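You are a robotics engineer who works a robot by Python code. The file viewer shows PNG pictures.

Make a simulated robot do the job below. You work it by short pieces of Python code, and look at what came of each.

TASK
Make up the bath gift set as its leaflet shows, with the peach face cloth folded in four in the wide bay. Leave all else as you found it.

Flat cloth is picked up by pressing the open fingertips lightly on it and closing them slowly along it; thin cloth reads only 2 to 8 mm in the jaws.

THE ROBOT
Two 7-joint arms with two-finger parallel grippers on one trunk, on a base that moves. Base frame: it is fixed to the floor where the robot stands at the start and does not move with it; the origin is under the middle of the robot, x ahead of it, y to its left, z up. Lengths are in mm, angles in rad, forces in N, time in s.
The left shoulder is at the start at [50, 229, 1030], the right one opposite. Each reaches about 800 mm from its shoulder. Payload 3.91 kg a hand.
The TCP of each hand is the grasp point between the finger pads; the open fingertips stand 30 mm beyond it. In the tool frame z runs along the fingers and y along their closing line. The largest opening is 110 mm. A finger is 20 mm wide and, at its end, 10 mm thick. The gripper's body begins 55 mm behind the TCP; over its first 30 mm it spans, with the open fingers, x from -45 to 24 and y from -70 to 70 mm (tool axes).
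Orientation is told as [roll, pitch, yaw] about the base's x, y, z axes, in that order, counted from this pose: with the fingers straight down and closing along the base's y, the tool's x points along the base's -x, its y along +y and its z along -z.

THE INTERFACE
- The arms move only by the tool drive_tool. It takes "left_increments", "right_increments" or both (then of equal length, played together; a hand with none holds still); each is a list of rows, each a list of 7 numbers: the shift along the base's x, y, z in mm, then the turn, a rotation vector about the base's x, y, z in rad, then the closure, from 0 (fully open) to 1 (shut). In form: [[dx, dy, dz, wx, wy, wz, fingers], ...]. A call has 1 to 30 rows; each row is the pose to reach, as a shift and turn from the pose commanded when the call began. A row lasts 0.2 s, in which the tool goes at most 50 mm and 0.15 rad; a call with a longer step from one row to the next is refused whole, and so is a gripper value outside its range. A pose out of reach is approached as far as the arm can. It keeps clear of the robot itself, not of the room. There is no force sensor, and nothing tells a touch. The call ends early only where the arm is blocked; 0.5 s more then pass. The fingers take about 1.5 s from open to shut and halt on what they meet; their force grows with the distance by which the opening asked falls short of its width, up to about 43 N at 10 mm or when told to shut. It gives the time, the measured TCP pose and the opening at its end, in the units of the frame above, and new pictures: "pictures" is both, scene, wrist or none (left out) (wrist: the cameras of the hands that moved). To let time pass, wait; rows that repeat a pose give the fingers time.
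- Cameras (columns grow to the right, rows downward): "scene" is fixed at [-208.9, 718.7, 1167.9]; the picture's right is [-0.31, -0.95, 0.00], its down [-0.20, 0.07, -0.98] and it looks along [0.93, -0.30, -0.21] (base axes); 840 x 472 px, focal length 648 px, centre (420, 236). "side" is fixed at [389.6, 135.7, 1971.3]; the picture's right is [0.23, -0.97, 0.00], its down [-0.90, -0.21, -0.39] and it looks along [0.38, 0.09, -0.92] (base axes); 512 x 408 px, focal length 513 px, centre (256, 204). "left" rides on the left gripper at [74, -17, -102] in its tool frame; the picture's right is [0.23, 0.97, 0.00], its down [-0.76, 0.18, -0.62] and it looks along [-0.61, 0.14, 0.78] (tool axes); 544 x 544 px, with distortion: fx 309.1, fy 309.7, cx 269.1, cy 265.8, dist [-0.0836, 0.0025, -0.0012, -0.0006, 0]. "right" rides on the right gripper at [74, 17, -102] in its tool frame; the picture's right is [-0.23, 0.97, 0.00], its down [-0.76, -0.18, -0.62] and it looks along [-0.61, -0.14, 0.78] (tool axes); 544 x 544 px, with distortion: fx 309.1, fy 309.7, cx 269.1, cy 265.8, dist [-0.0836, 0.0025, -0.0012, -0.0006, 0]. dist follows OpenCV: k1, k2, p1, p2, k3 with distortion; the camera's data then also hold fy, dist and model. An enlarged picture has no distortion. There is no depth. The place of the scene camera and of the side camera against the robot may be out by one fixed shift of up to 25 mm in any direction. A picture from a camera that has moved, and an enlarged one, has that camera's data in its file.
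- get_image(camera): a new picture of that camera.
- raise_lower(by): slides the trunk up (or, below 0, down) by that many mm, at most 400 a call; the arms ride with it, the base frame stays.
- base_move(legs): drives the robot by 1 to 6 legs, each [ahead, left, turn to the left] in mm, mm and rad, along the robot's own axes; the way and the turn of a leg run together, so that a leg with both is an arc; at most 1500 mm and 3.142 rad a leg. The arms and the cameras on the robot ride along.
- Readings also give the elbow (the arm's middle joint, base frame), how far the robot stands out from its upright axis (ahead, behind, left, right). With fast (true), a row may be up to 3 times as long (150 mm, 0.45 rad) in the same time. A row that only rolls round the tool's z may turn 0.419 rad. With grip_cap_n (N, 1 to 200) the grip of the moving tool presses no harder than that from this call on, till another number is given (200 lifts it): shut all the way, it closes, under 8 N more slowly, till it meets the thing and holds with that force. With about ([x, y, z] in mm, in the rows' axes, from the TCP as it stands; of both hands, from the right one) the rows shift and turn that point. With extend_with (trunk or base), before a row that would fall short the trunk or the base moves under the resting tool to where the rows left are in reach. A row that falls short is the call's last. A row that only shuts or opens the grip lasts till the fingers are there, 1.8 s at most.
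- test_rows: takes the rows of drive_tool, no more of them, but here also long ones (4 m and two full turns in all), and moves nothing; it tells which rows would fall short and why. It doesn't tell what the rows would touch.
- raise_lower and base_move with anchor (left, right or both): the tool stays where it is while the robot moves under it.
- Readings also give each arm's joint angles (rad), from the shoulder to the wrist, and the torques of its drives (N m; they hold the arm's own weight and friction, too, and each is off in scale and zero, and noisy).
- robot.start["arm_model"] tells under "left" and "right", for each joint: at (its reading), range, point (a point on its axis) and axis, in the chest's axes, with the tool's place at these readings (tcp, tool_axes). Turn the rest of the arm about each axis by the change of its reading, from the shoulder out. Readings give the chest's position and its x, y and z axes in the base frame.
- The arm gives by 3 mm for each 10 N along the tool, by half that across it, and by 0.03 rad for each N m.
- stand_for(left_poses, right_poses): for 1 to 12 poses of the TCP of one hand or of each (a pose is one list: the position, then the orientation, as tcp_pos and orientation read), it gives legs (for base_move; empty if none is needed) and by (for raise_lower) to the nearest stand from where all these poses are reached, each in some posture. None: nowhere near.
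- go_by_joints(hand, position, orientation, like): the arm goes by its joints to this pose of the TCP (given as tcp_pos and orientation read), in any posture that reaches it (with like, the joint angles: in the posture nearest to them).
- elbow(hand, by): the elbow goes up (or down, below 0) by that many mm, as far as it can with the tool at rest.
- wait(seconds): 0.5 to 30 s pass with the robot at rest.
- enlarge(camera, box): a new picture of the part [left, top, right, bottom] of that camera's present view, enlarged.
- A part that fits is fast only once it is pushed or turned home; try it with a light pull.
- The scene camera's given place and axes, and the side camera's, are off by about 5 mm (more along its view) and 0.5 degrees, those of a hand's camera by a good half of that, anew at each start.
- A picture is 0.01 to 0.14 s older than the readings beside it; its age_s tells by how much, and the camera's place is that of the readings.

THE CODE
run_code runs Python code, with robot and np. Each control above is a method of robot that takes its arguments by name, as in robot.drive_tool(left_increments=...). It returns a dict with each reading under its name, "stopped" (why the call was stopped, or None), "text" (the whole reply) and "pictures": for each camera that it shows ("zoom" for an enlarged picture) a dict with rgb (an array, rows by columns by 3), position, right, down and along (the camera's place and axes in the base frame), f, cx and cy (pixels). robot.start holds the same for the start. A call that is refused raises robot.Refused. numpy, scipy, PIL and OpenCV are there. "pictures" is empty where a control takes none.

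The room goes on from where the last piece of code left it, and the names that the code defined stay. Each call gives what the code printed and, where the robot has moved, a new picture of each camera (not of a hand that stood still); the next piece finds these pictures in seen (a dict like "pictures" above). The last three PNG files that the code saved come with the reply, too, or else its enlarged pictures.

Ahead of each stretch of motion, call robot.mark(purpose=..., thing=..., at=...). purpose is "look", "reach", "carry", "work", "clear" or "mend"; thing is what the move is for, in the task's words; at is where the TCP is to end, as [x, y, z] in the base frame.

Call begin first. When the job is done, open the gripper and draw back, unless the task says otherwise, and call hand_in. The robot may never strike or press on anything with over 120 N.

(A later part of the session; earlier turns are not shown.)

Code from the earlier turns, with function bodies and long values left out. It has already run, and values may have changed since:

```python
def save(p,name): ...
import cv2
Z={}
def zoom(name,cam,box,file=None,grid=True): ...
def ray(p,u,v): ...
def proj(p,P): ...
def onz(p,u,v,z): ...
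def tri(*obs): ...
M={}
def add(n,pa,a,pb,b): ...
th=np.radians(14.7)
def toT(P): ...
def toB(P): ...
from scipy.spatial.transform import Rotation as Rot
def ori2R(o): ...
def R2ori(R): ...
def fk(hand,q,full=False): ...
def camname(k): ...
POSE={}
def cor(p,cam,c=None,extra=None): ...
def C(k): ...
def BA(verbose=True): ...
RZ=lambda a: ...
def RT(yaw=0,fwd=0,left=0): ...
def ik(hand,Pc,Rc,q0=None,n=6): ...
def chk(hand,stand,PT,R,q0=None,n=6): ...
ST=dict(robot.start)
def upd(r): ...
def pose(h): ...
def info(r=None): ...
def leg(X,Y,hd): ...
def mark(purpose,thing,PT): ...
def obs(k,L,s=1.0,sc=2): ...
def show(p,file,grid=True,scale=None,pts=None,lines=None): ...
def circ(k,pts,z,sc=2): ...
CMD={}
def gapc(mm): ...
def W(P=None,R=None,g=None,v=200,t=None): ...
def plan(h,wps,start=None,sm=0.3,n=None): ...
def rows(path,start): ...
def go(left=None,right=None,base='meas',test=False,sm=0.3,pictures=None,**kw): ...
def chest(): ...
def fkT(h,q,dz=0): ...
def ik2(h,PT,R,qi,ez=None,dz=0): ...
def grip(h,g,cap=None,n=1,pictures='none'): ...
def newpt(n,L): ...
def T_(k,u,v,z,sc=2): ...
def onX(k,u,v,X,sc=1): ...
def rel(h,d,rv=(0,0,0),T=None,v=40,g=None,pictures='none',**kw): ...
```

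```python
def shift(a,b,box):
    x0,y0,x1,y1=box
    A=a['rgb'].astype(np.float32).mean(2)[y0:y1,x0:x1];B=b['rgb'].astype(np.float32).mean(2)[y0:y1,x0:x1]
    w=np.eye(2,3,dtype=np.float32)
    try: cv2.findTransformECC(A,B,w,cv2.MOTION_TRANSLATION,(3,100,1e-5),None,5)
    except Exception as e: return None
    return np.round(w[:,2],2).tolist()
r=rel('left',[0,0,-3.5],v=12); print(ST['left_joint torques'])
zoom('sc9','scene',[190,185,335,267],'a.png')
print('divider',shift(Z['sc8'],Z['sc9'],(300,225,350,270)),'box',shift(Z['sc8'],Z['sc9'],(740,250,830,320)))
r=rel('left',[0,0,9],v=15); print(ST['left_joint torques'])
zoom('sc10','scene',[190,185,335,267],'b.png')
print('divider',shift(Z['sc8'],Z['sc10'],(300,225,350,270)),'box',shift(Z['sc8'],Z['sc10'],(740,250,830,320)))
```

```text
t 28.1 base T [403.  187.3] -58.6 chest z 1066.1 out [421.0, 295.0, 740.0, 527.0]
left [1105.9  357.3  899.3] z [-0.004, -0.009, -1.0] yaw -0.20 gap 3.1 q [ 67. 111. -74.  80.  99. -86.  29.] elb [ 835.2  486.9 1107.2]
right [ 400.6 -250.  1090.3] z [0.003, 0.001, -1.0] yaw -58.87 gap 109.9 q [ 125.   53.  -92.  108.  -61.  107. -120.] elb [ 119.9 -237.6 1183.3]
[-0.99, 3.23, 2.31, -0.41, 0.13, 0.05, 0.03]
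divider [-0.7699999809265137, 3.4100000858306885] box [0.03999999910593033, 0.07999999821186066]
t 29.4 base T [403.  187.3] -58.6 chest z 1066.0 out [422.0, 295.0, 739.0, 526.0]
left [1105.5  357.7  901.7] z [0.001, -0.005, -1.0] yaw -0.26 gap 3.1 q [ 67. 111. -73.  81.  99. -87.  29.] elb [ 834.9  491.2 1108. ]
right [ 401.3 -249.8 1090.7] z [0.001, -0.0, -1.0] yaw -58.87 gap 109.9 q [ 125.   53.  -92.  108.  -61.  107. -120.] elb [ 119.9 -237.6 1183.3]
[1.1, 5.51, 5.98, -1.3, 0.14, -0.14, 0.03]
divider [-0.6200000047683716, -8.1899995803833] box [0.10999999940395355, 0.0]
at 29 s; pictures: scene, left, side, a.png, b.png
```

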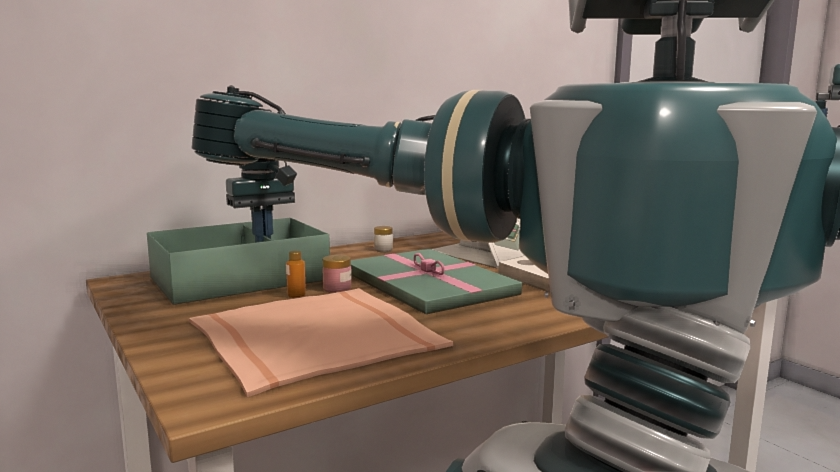

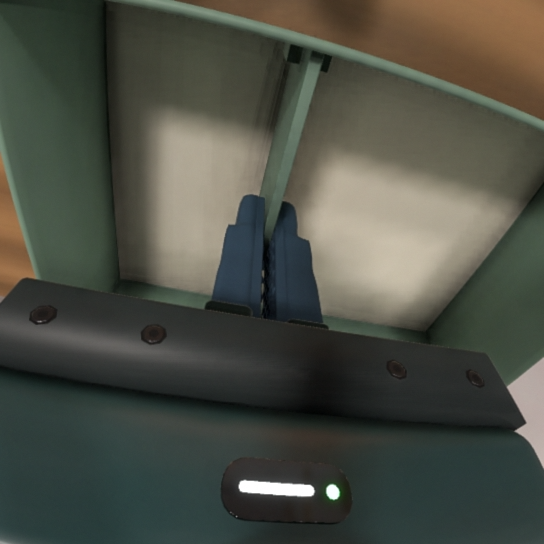

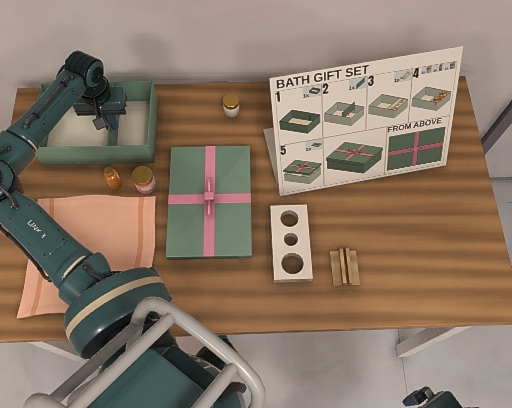

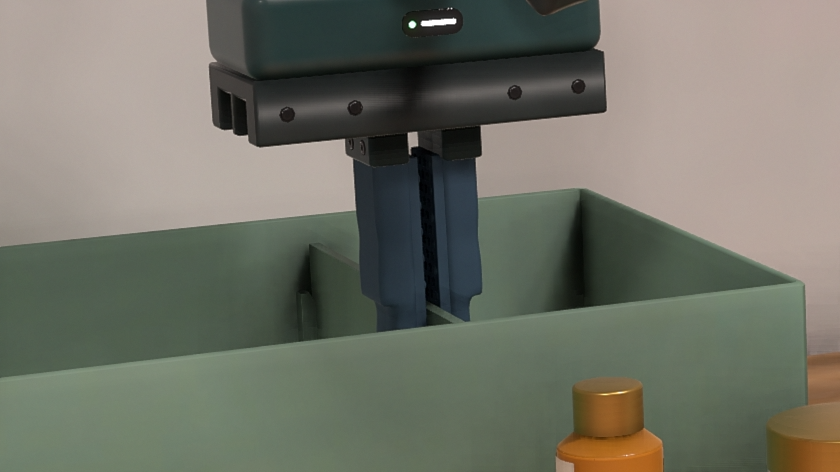

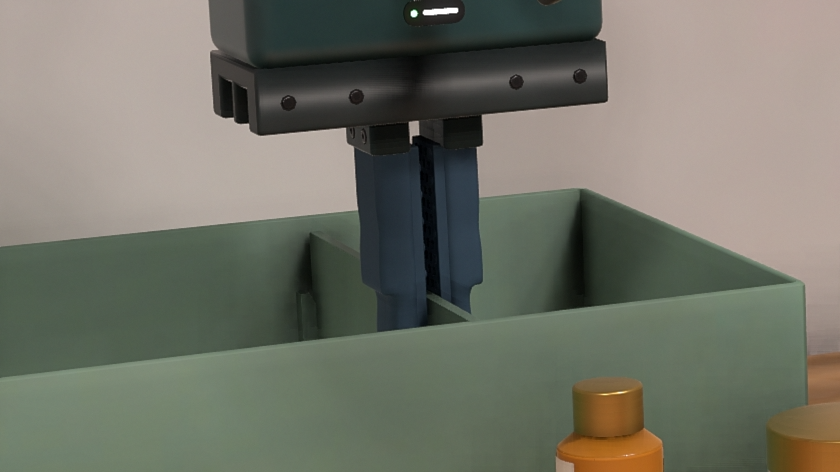

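```python
mark('work','divider',[1105.5,357,898.5])
r=rel('left',[0,0,-6.5],v=15)
mark('clear','divider',[1105.5,357,955])
grip('left',gapc(24))
ic=np.mean([toT(M[n]) for n in('ins FL','ins FR','ins BL','ins BR')],0); print(ic)
Gi=np.array([810.75,ic[1],857.])
P,R=CMD['left']
mark('reach','insert',Gi)
wp=[W([P[0],P[1],955],v=130),W([1000,260,975],RT(-30),gapc(50)),W([835,-20,945],RT(-85),gapc(84)),W(Gi+[0,0,45],RT(-89.75),v=140)]
r=go(wp,base='cmd',test=True)
if 'every row' in r['text']: r=go(wp,base='cmd',pictures='none')
```

```text
t 30.4 base T [403.  187.3] -58.6 chest z 1066.1 out [421.0, 295.0, 740.0, 527.0]
left [1107.3  356.6  898. ] z [-0.002, -0.005, -1.0] yaw -0.20 gap 3.1 q [ 67. 110. -74.  80.  99. -86.  29.] elb [ 837.1  486.  1105.5]
right [ 401.  -249.9 1090.4] z [0.001, -0.0, -1.0] yaw -58.87 gap 109.9 q [ 125.   53.  -92.  108.  -61.  107. -120.] elb [ 119.9 -237.6 1183.3]
left gap 23.9 None
[807.6 -65.4 844. ]
19 rows; every row is in reach
t 35.8 base T [403.  187.3] -58.6 chest z 1064.2 out [479.0, 295.0, 525.0, 526.0]
left [811.5 -66.1 904. ] z [-0.002, -0.004, -1.0] yaw -89.24 gap 83.8 q [  80.   51.  -72.  110.   88. -102.   28.] elb [ 924.9  207.1 1032. ]
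right [ 401.3 -249.8 1090.5] z [0.001, -0.0, -1.0] yaw -58.87 gap 109.9 q [ 125.   53.  -92.  108.  -61.  107. -120.] elb [ 115.4 -238.7 1182.4]
at 36 s; pictures: scene, left, side
```

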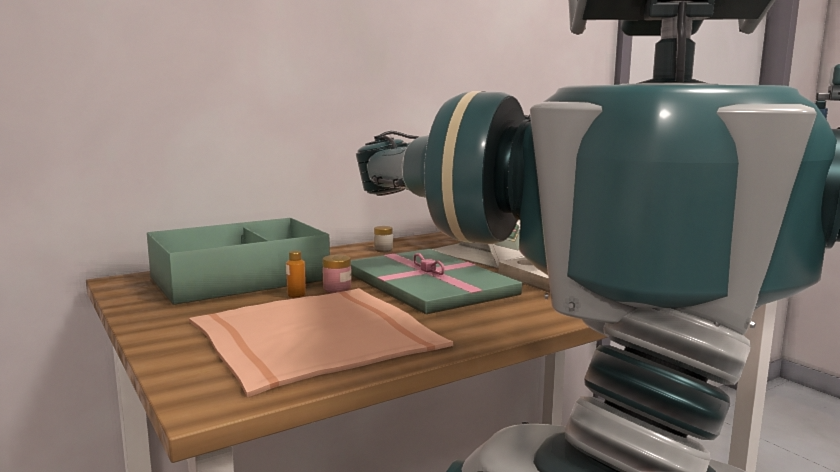

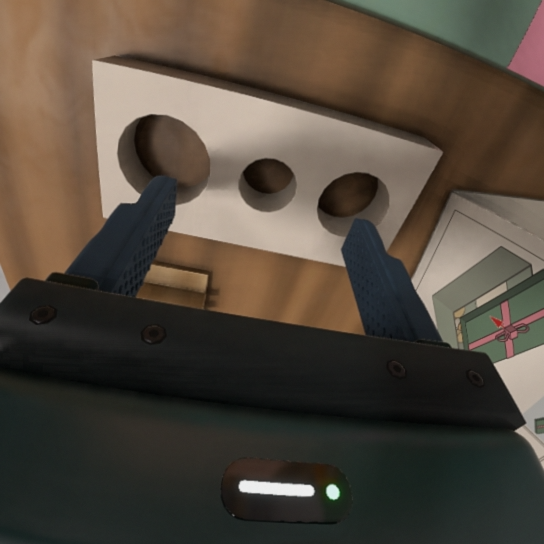

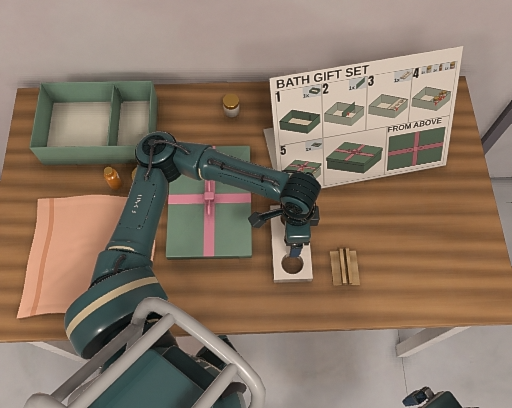

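```python
zoom('lw9_ins','left',[70,0,460,390]);POSE['lw9_ins']='L9'
show(C('lw9_ins'),'a.png',pts=[M[n] for n in M if n[:3] in('ins','hol')])
zoom('sd9','side',[80,76,170,166],'b.png')
zoom('sc11','scene',[135,200,345,318],'c.png')
for b in [(20,100,90,170),(590,45,660,100),(740,110,810,170),(120,380,190,440)]: print(shift(Z['sc_box'],Z['sc11'],b))
```

```text
[0.6499999761581421, 0.09000000357627869]
[0.4000000059604645, 0.0]
[0.27000001072883606, 0.18000000715255737]
[0.9599999785423279, -0.2800000011920929]
at 36 s; pictures: a.png, b.png, c.png
```

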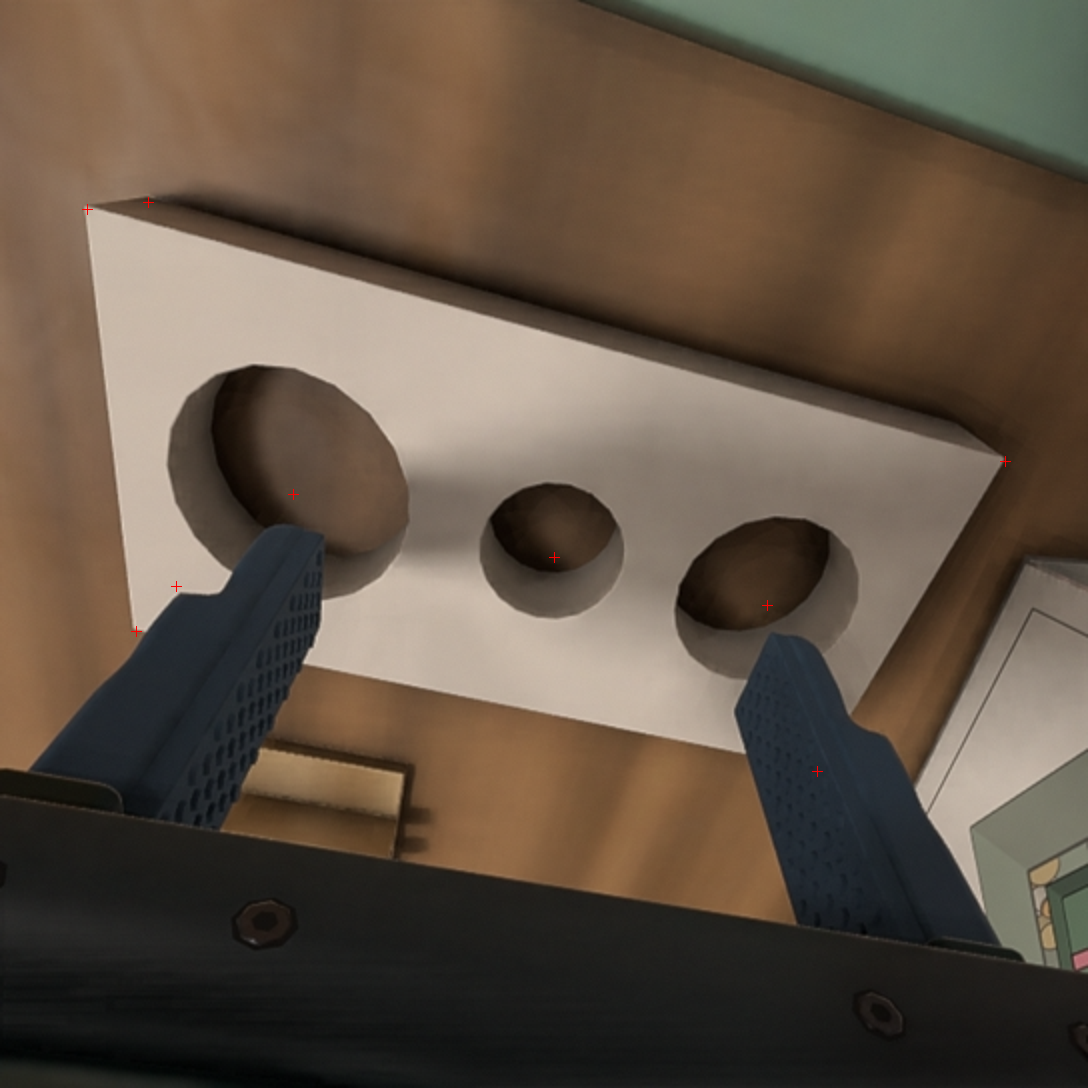

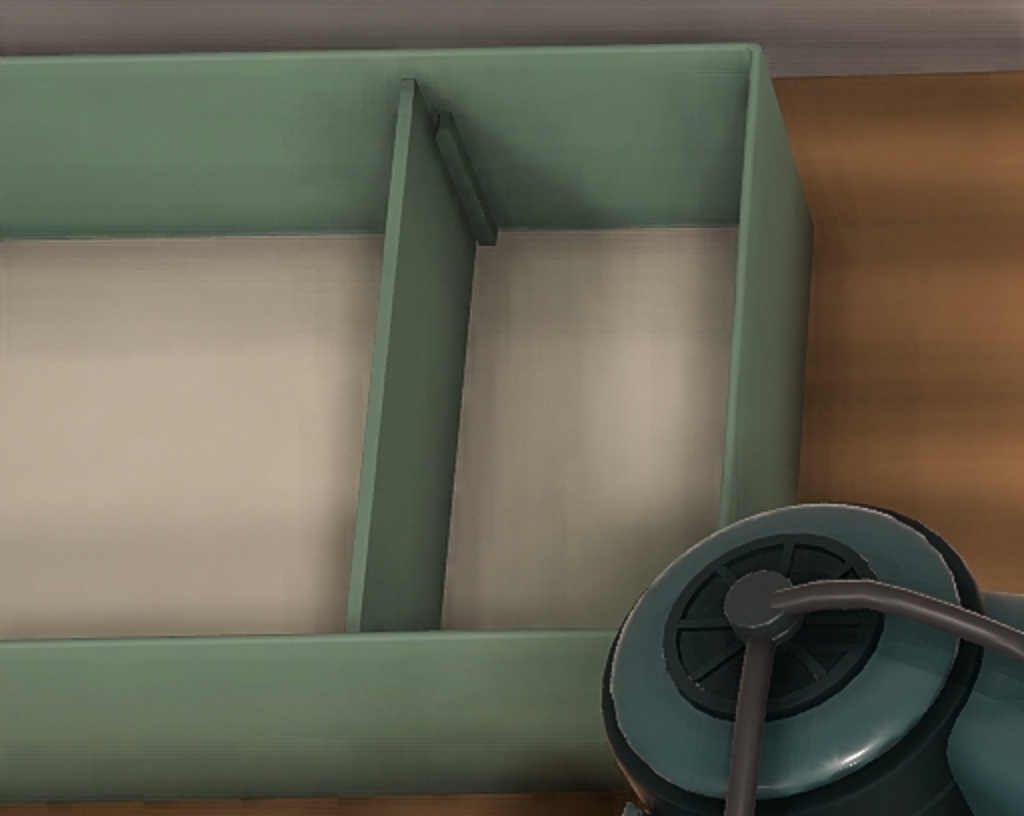

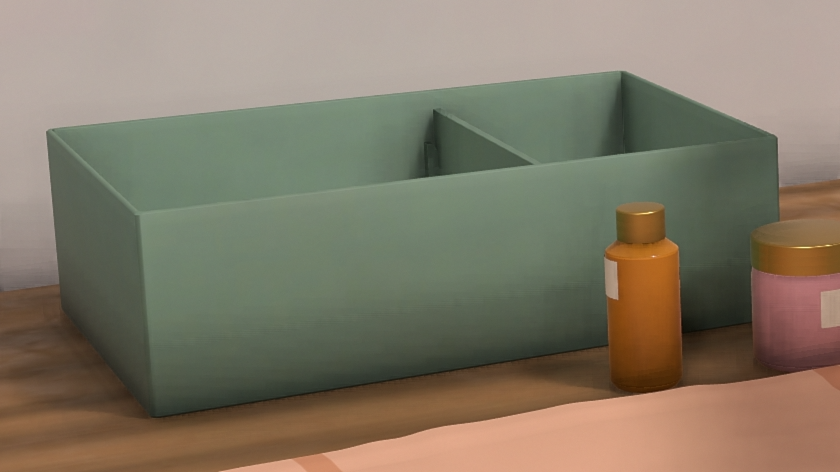

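```python
obs('lw9_ins',[('ins FL',86,206),('ins FL bot',150,196),('ins BL',1004,459),('ins FR',133,629),('hole mid',552,554)],1.0)
BA()
for n in('ins FL','ins FR','ins BL','ins BR','hole near','hole mid','hole far','box FR','box BR','box FL','box BL','rib R','pink top','white top','bottle top'): print(n,toT(M[n]))
zt=M['hole mid'][2];zr=M['box FR'][2]
print([T_('lw9_ins',*q,zt) for q in[(86,206),(1004,459),(133,629),(400,683),(740,751),(855,705)]])
print('near',circ('lw9_ins',[(167,460),(255,364),(410,495),(370,405),(345,596),(190,535)],zt),'far',circ('lw9_ins',[(675,612),(785,517),(859,582),(735,677),(715,540)],zt),'mid',circ('lw9_ins',[(480,548),(555,482),(624,552),(552,618)],zt))
print('rib foot',T_('sd9',497,244,823.3),'rib top',T_('sd9',449,113,879.5),'wall inner',T_('sd9',751,55,zr-1),T_('sd9',720,520,zr-1),'outer',T_('sd9',763,55,zr-1),T_('sd9',732,515,zr-1))
print('divider top',T_('sd9',402,79,894.7),T_('sd9',415,79,894.7),T_('sd9',346,630,894.7),T_('sd9',360,630,894.7))
print('L4 floor',T_('lw4_r',366,74,823.3),T_('lw4_r',376,833,823.3),T_('lw4_l',815,155,823.3),T_('lw4_l',402,816,823.3),'rib',T_('lw4_dn',280,497,879.5))
```

```text
scene [ 11.6  -2.9 -15.   -4.7   3.9  -3.7]
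side [ 12.9  -1.1 -21.6   3.6   2.3   1.7]
left [ 1.9 -0.2  0.9 -2.2 -2.1 -4.9]
right [-0.1 -0.4 -0.5  1.9 -1.3  1.6]
L1 [ 0.6 -0.9  0.2 -1.  -0.8 -0.1]
L2 [ 0.3  0.2 -0.3  0.3  0.1  0.1]
L3 [-0.9  0.7  0.   0.4  0.2  0.3]
L4 [-0.   0.6 -0.2 -0.   0.4 -0.7]
L5 [-0.  0.  0. -0.  0.  0.]
L9 [ 0.3 -0.3  0.2 -0.2 -0.1  0.6]
R1 [-0.1  0.1  0.   0.2  0.1 -0.3]
ins FL [718.4 -23.1 844.1]
ins FR [ 718.9 -108.1  844. ]
ins BL [896.2 -22.2 843.9]
ins BR [ 896.2 -107.9  844. ]
hole near [754.5 -64.8 844.2]
hole mid [811.4 -65.1 844.1]
hole far [862.3 -64.6 844.1]
box FR [1032.2  260.3  904. ]
box BR [1215.2  259.2  904.3]
box FL [1034.4  534.6  904.3]
box BL [1217.2  533.1  904.3]
rib R [1212.7  350.   879.5]
pink top [970.1 275.8 875.5]
white top [1176.3   65.9  869.6]
bottle top [974.  349.4 895.1]
[array([718.4, -23.1, 844.1]), array([896. , -22.2, 844.1]), array([ 718.6, -108.2,  844.1]), array([ 782.5, -107.8,  844.1]), array([ 873.5, -107. ,  844.1]), array([896. , -85.7, 844.1])]
near (array([754.3, -65.3]), np.float64(50.936485771956605), np.float64(0.743854226376687)) far (array([862.3, -64.7]), np.float64(41.62696190148117), np.float64(0.18191935405655713)) mid (array([811.2, -65. ]), np.float64(32.04800154162067), np.float64(0.01012064792422862))
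rib foot [1208.8  348.5  823.3] rib top [1213.5  348.9  879.5] wall inner [1212.7  260.9  903. ] [1065.6  261.7  903. ] outer [1212.6  257.6  903. ] [1067.1  258.6  903. ]
divider top [1213.9  358.   894.7] [1213.8  354.5  894.7] [1040.6  358.8  894.7] [1040.5  355.2  894.7]
L4 floor [1034.9  263.9  823.3] [1213.   262.1  823.3] [1037.   532.4  823.3] [1215.4  532.   823.3] rib [1040.5  350.4  879.5]
at 36 s; pictures: none, as the robot has not moved
```

```python
mark('reach','insert',[810.6,-65.1,857])
r=rel('left',[-0.5,0.8,-46],(0,0,-0.2),v=70,g=gapc(80))
grip('left',1.0,cap=30)
P0,Rg=pose('left');print(P0)
Ri=RZ(np.radians(-0.3-0.42))@Rg
carry=[W(P0+[0,0,55],v=120),W([850,10,945],v=200),W([1070,270,958],Ri,v=220),W([1127,307.5,952],v=120)]
go(carry,test=True)
zoom('lw10','left',[20,0,544,524],'a.png')
```

```text
t 37.0 base T [403.  187.3] -58.6 chest z 1064.2 out [478.0, 295.0, 526.0, 526.0]
left [809.6 -65.9 858.5] z [-0.003, -0.0, -1.0] yaw -89.81 gap 80.0 q [ 74.  51. -74. 111.  82. -97.  27.] elb [ 926.3  209.6 1011. ]
right [ 401.3 -249.8 1090.5] z [0.001, -0.0, -1.0] yaw -58.87 gap 109.9 q [ 125.   53.  -92.  108.  -61.  107. -120.] elb [ 115.4 -238.7 1182.4]
left gap 60.7 None
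[809.6 -65.8 858.5]
17 rows; every row is in reach
at 38 s; pictures: scene, left, side, a.png
```

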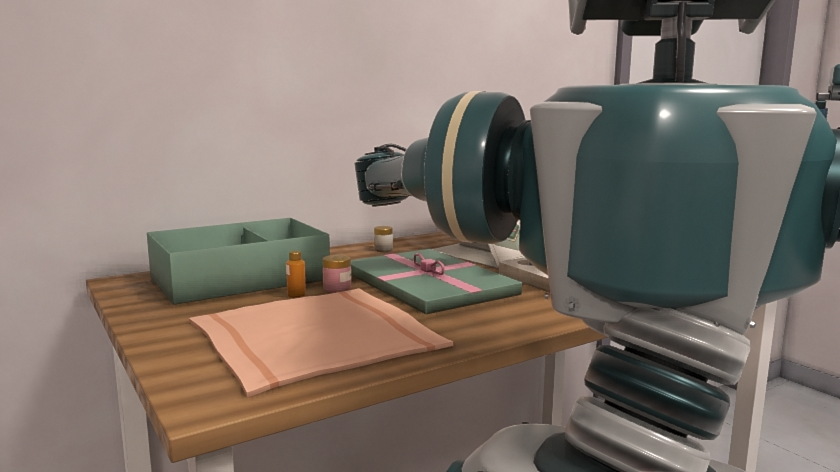

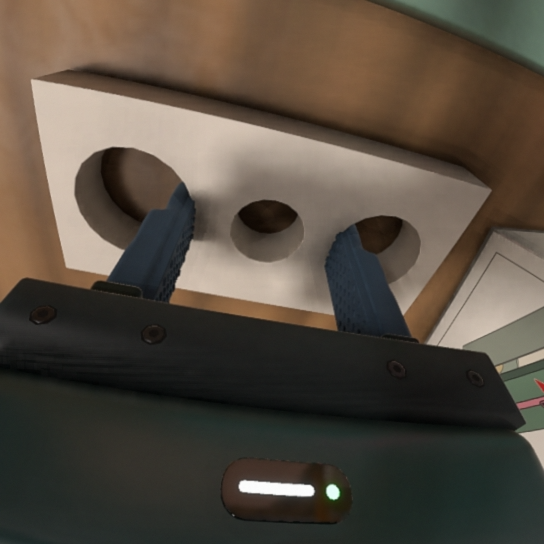

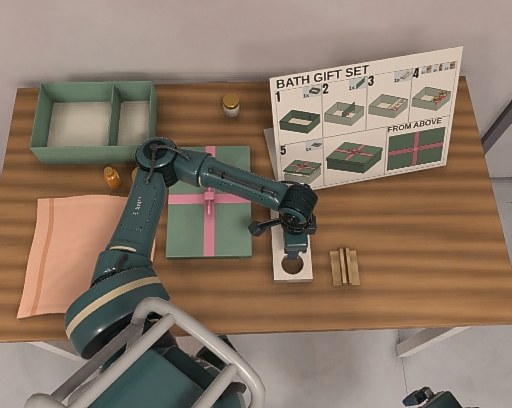

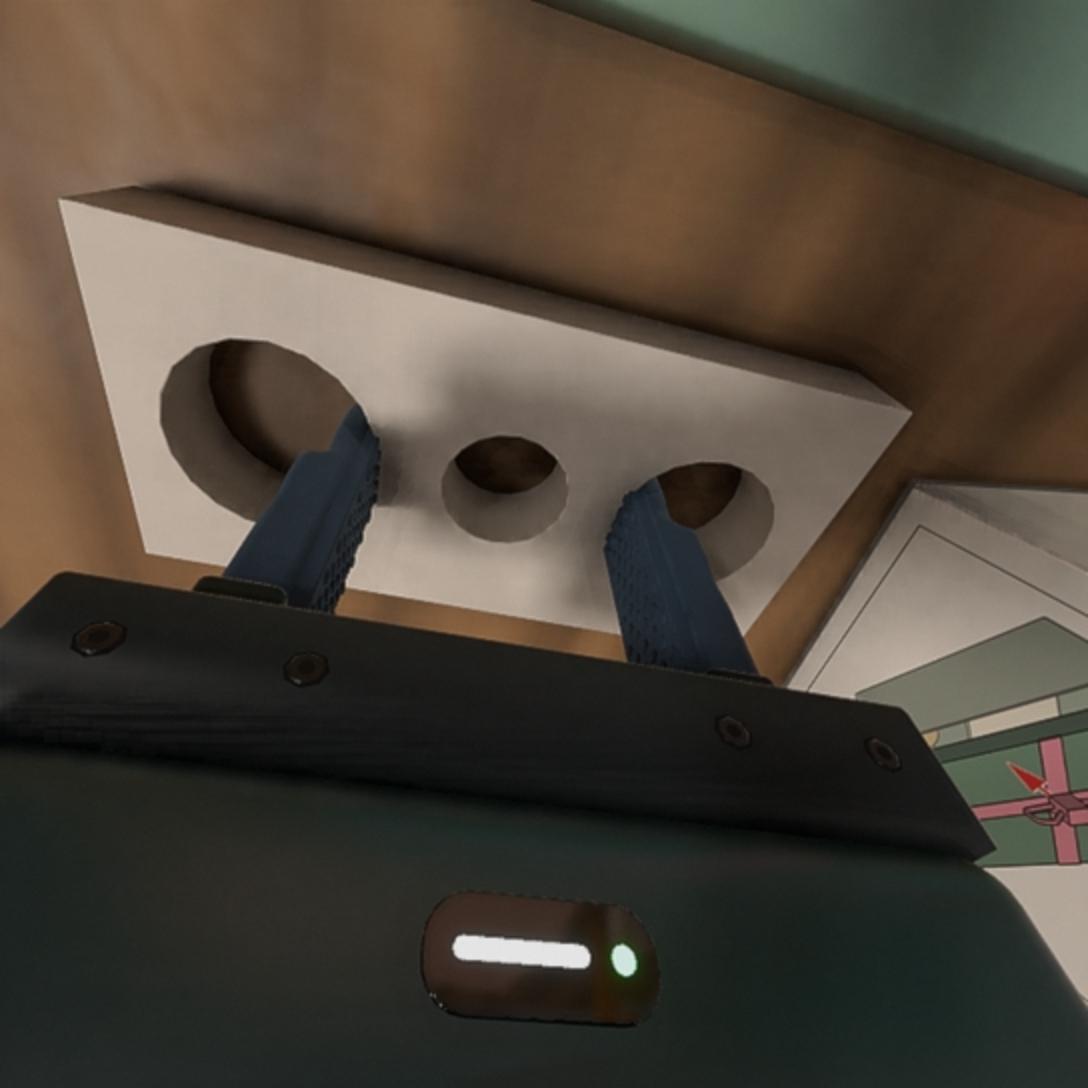

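```python
c=[T_('lw10',*q,844.0) for q in[(58,199),(912,411),(146,552)]];print(c)
icen=(c[1]+c[2])/2; iy=np.degrees(np.arctan2(*(c[1]-c[0])[[1,0]])); print(icen,iy,icen-P0)
off=icen-P0
Ri=RZ(np.radians(-0.42-iy))@Rg
tgt=np.array([1123.8-off[0],307.3-off[1],950])
mark('carry','insert',[tgt[0],tgt[1]-2.3,861.8])
carry=[W(P0+[0,0,55],v=120),W([850,10,945],v=200),W([1070,270,958],Ri,v=220),W(tgt,v=100)]
r=go(carry,pictures='none');print(tgt)
zoom('lw11','left',[10,0,534,524],'a.png')
zoom('sd11','side',[80,76,170,166],'b.png')
zoom('sc12','scene',[200,180,345,262],'c.png')
```

```text
[array([718.8, -21.5, 844. ]), array([895.2, -20.5, 844. ]), array([ 719.2, -105.5,  844. ])]
[807.2 -63.  844. ] 0.33577645646745874 [ -2.4   2.8 -14.5]
t 42.3 base T [403.  187.3] -58.6 chest z 1066.6 out [422.0, 295.0, 741.0, 526.0]
left [1126.6  303.6  949.4] z [0.001, -0.001, -1.0] yaw -90.33 gap 60.7 q [  76.  100.  -65.   74.   89. -101.  -57.] elb [ 871.7  450.6 1084.6]
right [ 401.3 -249.8 1090.5] z [0.001, -0.0, -1.0] yaw -58.87 gap 109.9 q [ 125.   53.  -92.  108.  -61.  107. -120.] elb [ 117.7 -238.8 1183.2]
[1126.2  304.5  950. ]
at 42 s; pictures: scene, left, side, a.png, b.png, c.png
```

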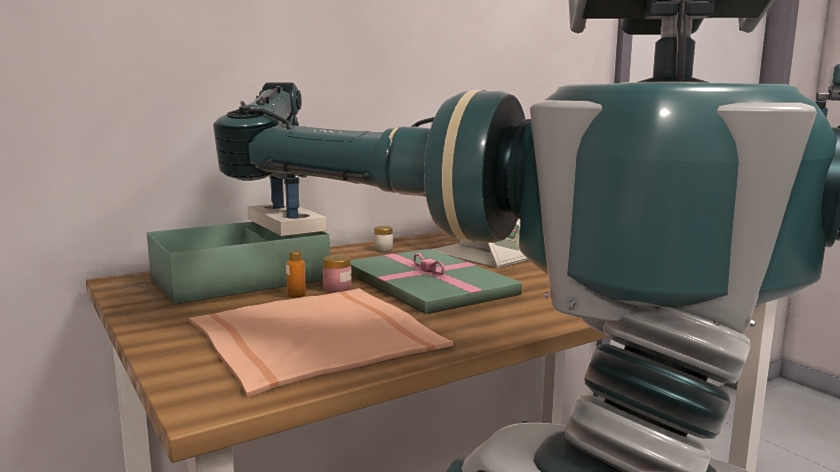

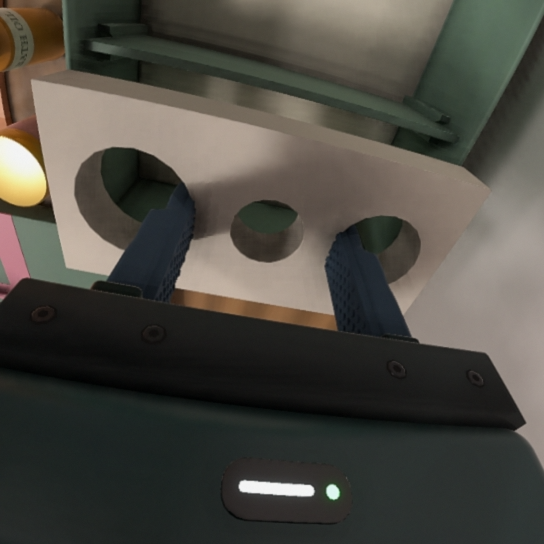

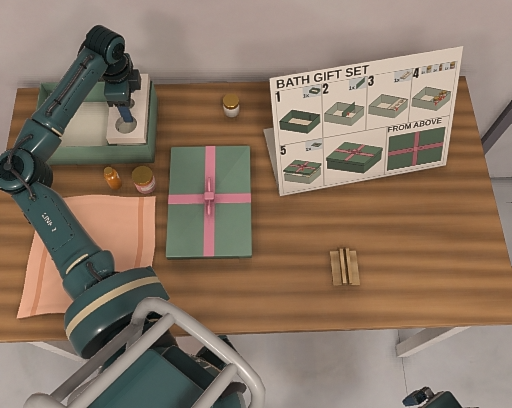

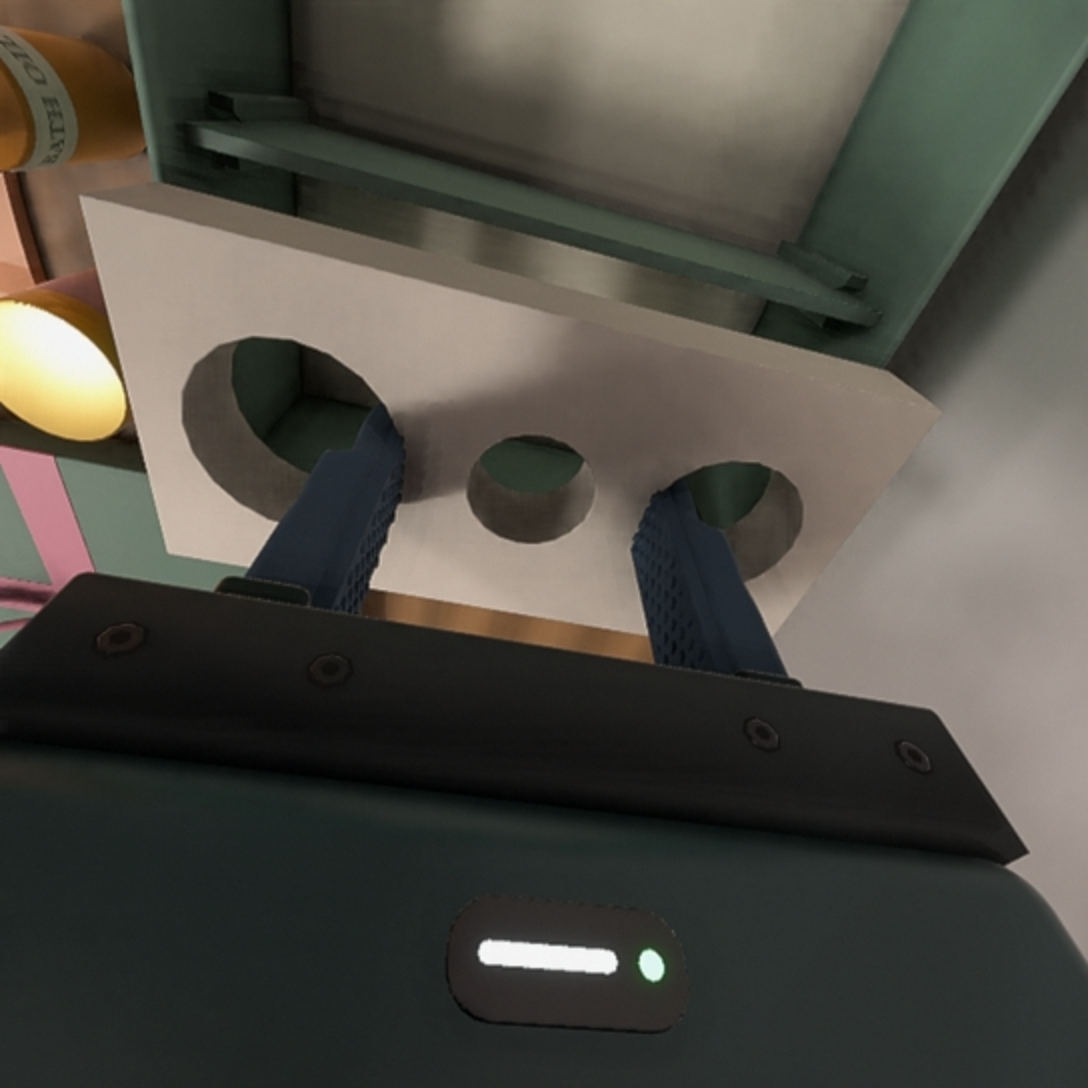

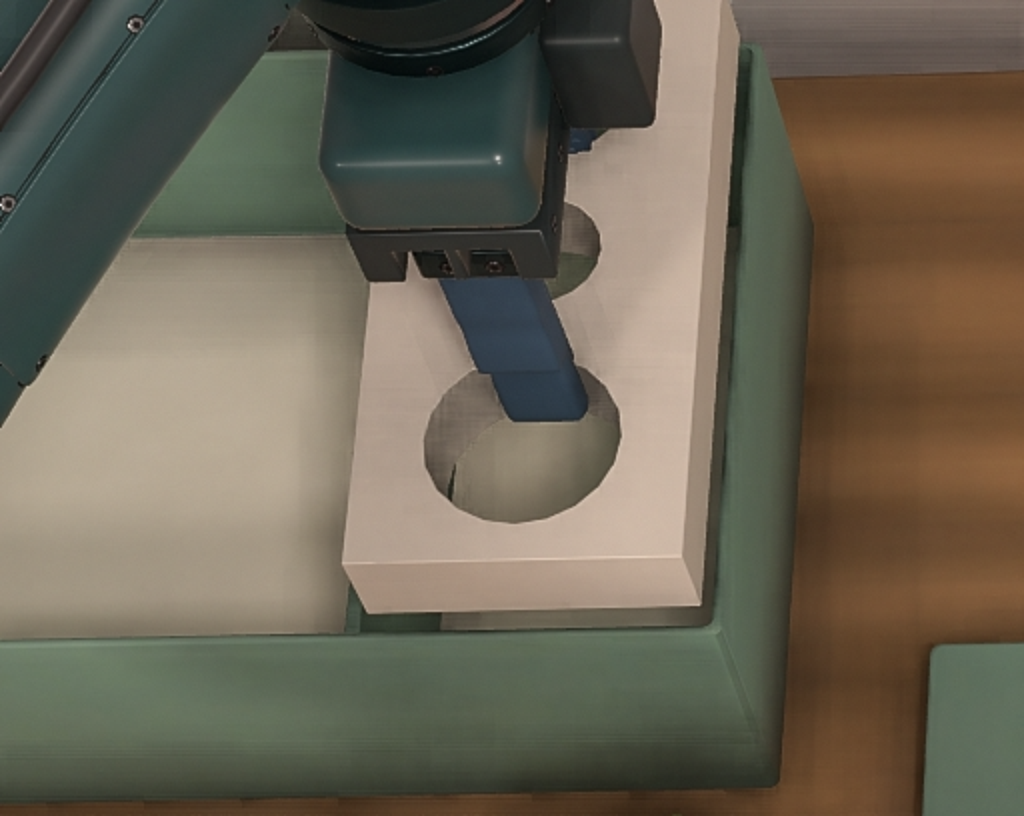

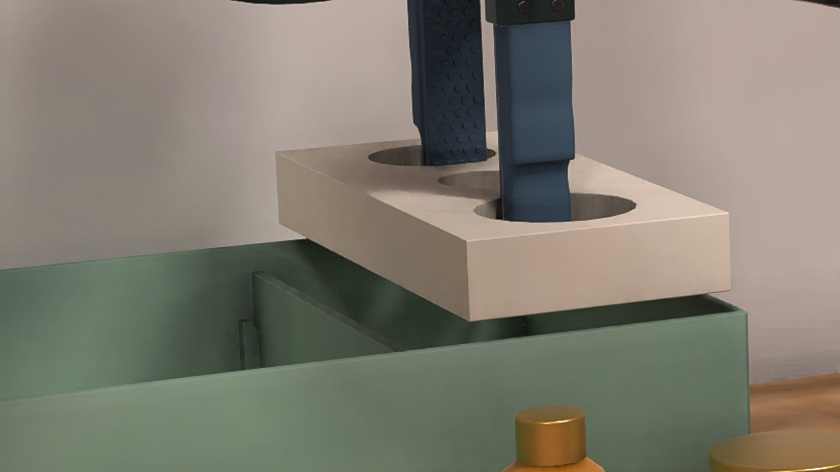

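```python
def tr(*L):
    X,e=tri(*[(C(k),u/sc,v/sc) for k,u,v,sc in L]); return toT(X),e
for n,a,b in [('FL top',(342,565),(467,241)),('FR top',(682,556),(729,213)),('FL bot',(368,614),(470,321)),('FR bot',(701,605),(731,291)),('box FR inner',(711,624),(733,310)),('box FR outer',(722,632),(748,314))]:
    print(n,tr(('sd11',*a,2),('sc12',*b,1)))
zbt=tr(('sd11',701,605,2),('sc12',731,291,1))[0][2]
print('BR bot',T_('sd11',740,37,zbt),'wall inner',T_('sd11',751,55,zr-1),T_('sd11',712,620,zr-1),'front inner',T_('sd11',400,632,zr-.5),T_('sd11',700,627,zr-.5))
print('BL',onX('sc12',276,152,1213),onX('sc12',279,224,1213))
zoom('lw11a','left',[20,20,140,140],'a.png');zoom('lw11b','left',[390,90,510,210],'b.png')
```

```text
FL top (array([1035.6,  348.7,  935.3]), [0.0, 0.0])
FR top (array([1035.6,  263.5,  935.3]), [0.0, 0.0])
FL bot (array([1035.7,  348.6,  910.8]), [0.1, 0.1])
FR bot (array([1035.8,  263.5,  910.5]), [0.1, 0.1])
box FR inner (array([1034.4,  262.8,  904.3]), [0.8, 0.8])
box FR outer (array([1032. ,  259.5,  903.3]), [0.1, 0.1])
BR bot [1213.1  262.5  910.5] wall inner [1212.7  260.9  903. ] [1035.8  262.2  903. ] front inner [1034.4  342.1  903.5] [1033.5  265.   903.5]
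BL [1213.   347.6  935.8] [1213.   347.9  911.1]
at 42 s; pictures: a.png, b.png
```

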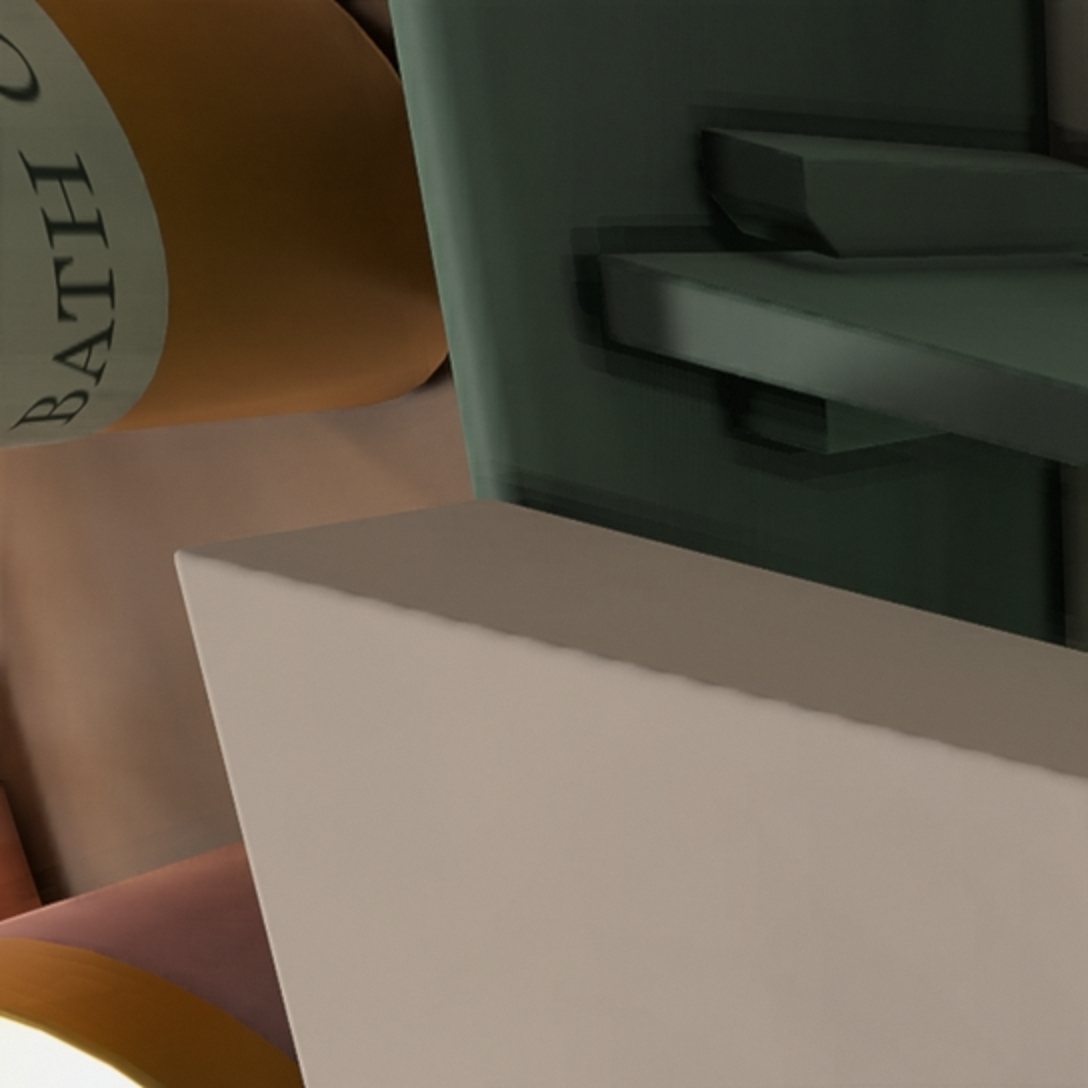

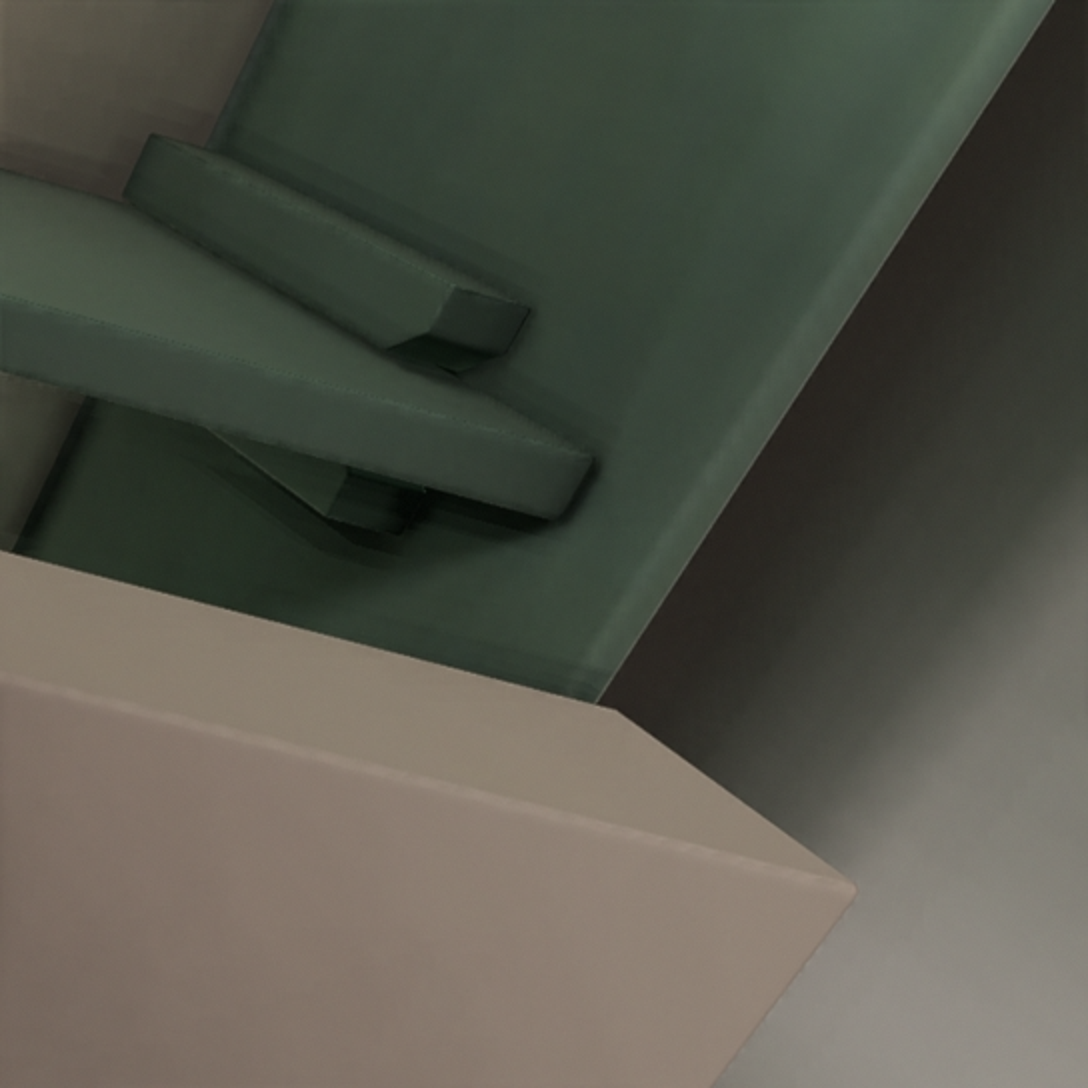

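```python
r=rel('left',[-0.7,0.2,-26],(0,0,-0.1),v=25)
zoom('lw12a','left',[20,20,140,140],'a.png');zoom('lw12b','left',[390,110,510,230],'b.png')
zoom('sd12','side',[80,76,170,166],'c.png')
zoom('sc13','scene',[135,200,345,318])
for b in [(20,100,90,170),(740,150,810,200),(120,380,190,440)]: print(shift(Z['sc_box'],Z['sc13'],b))
print(ST['left_joint torques'])
```

```text
t 43.9 base T [403.  187.3] -58.6 chest z 1066.6 out [422.0, 295.0, 740.0, 526.0]
left [1125.8  304.6  923.4] z [-0.001, -0.004, -1.0] yaw -90.39 gap 60.7 q [ 74. 101. -70.  76.  92. -95. -56.] elb [ 869.4  456.4 1085. ]
right [ 401.3 -249.8 1090.5] z [0.001, -0.0, -1.0] yaw -58.87 gap 109.9 q [ 125.   53.  -92.  108.  -61.  107. -120.] elb [ 117.7 -238.8 1183.2]
[0.949999988079071, 0.10000000149011612]
[0.7099999785423279, 0.11999999731779099]
[1.149999976158142, 0.5]
[2.74, 4.26, 5.84, 0.19, 0.07, -0.02, -0.01]
at 44 s; pictures: scene, left, side, a.png, b.png, c.png
```

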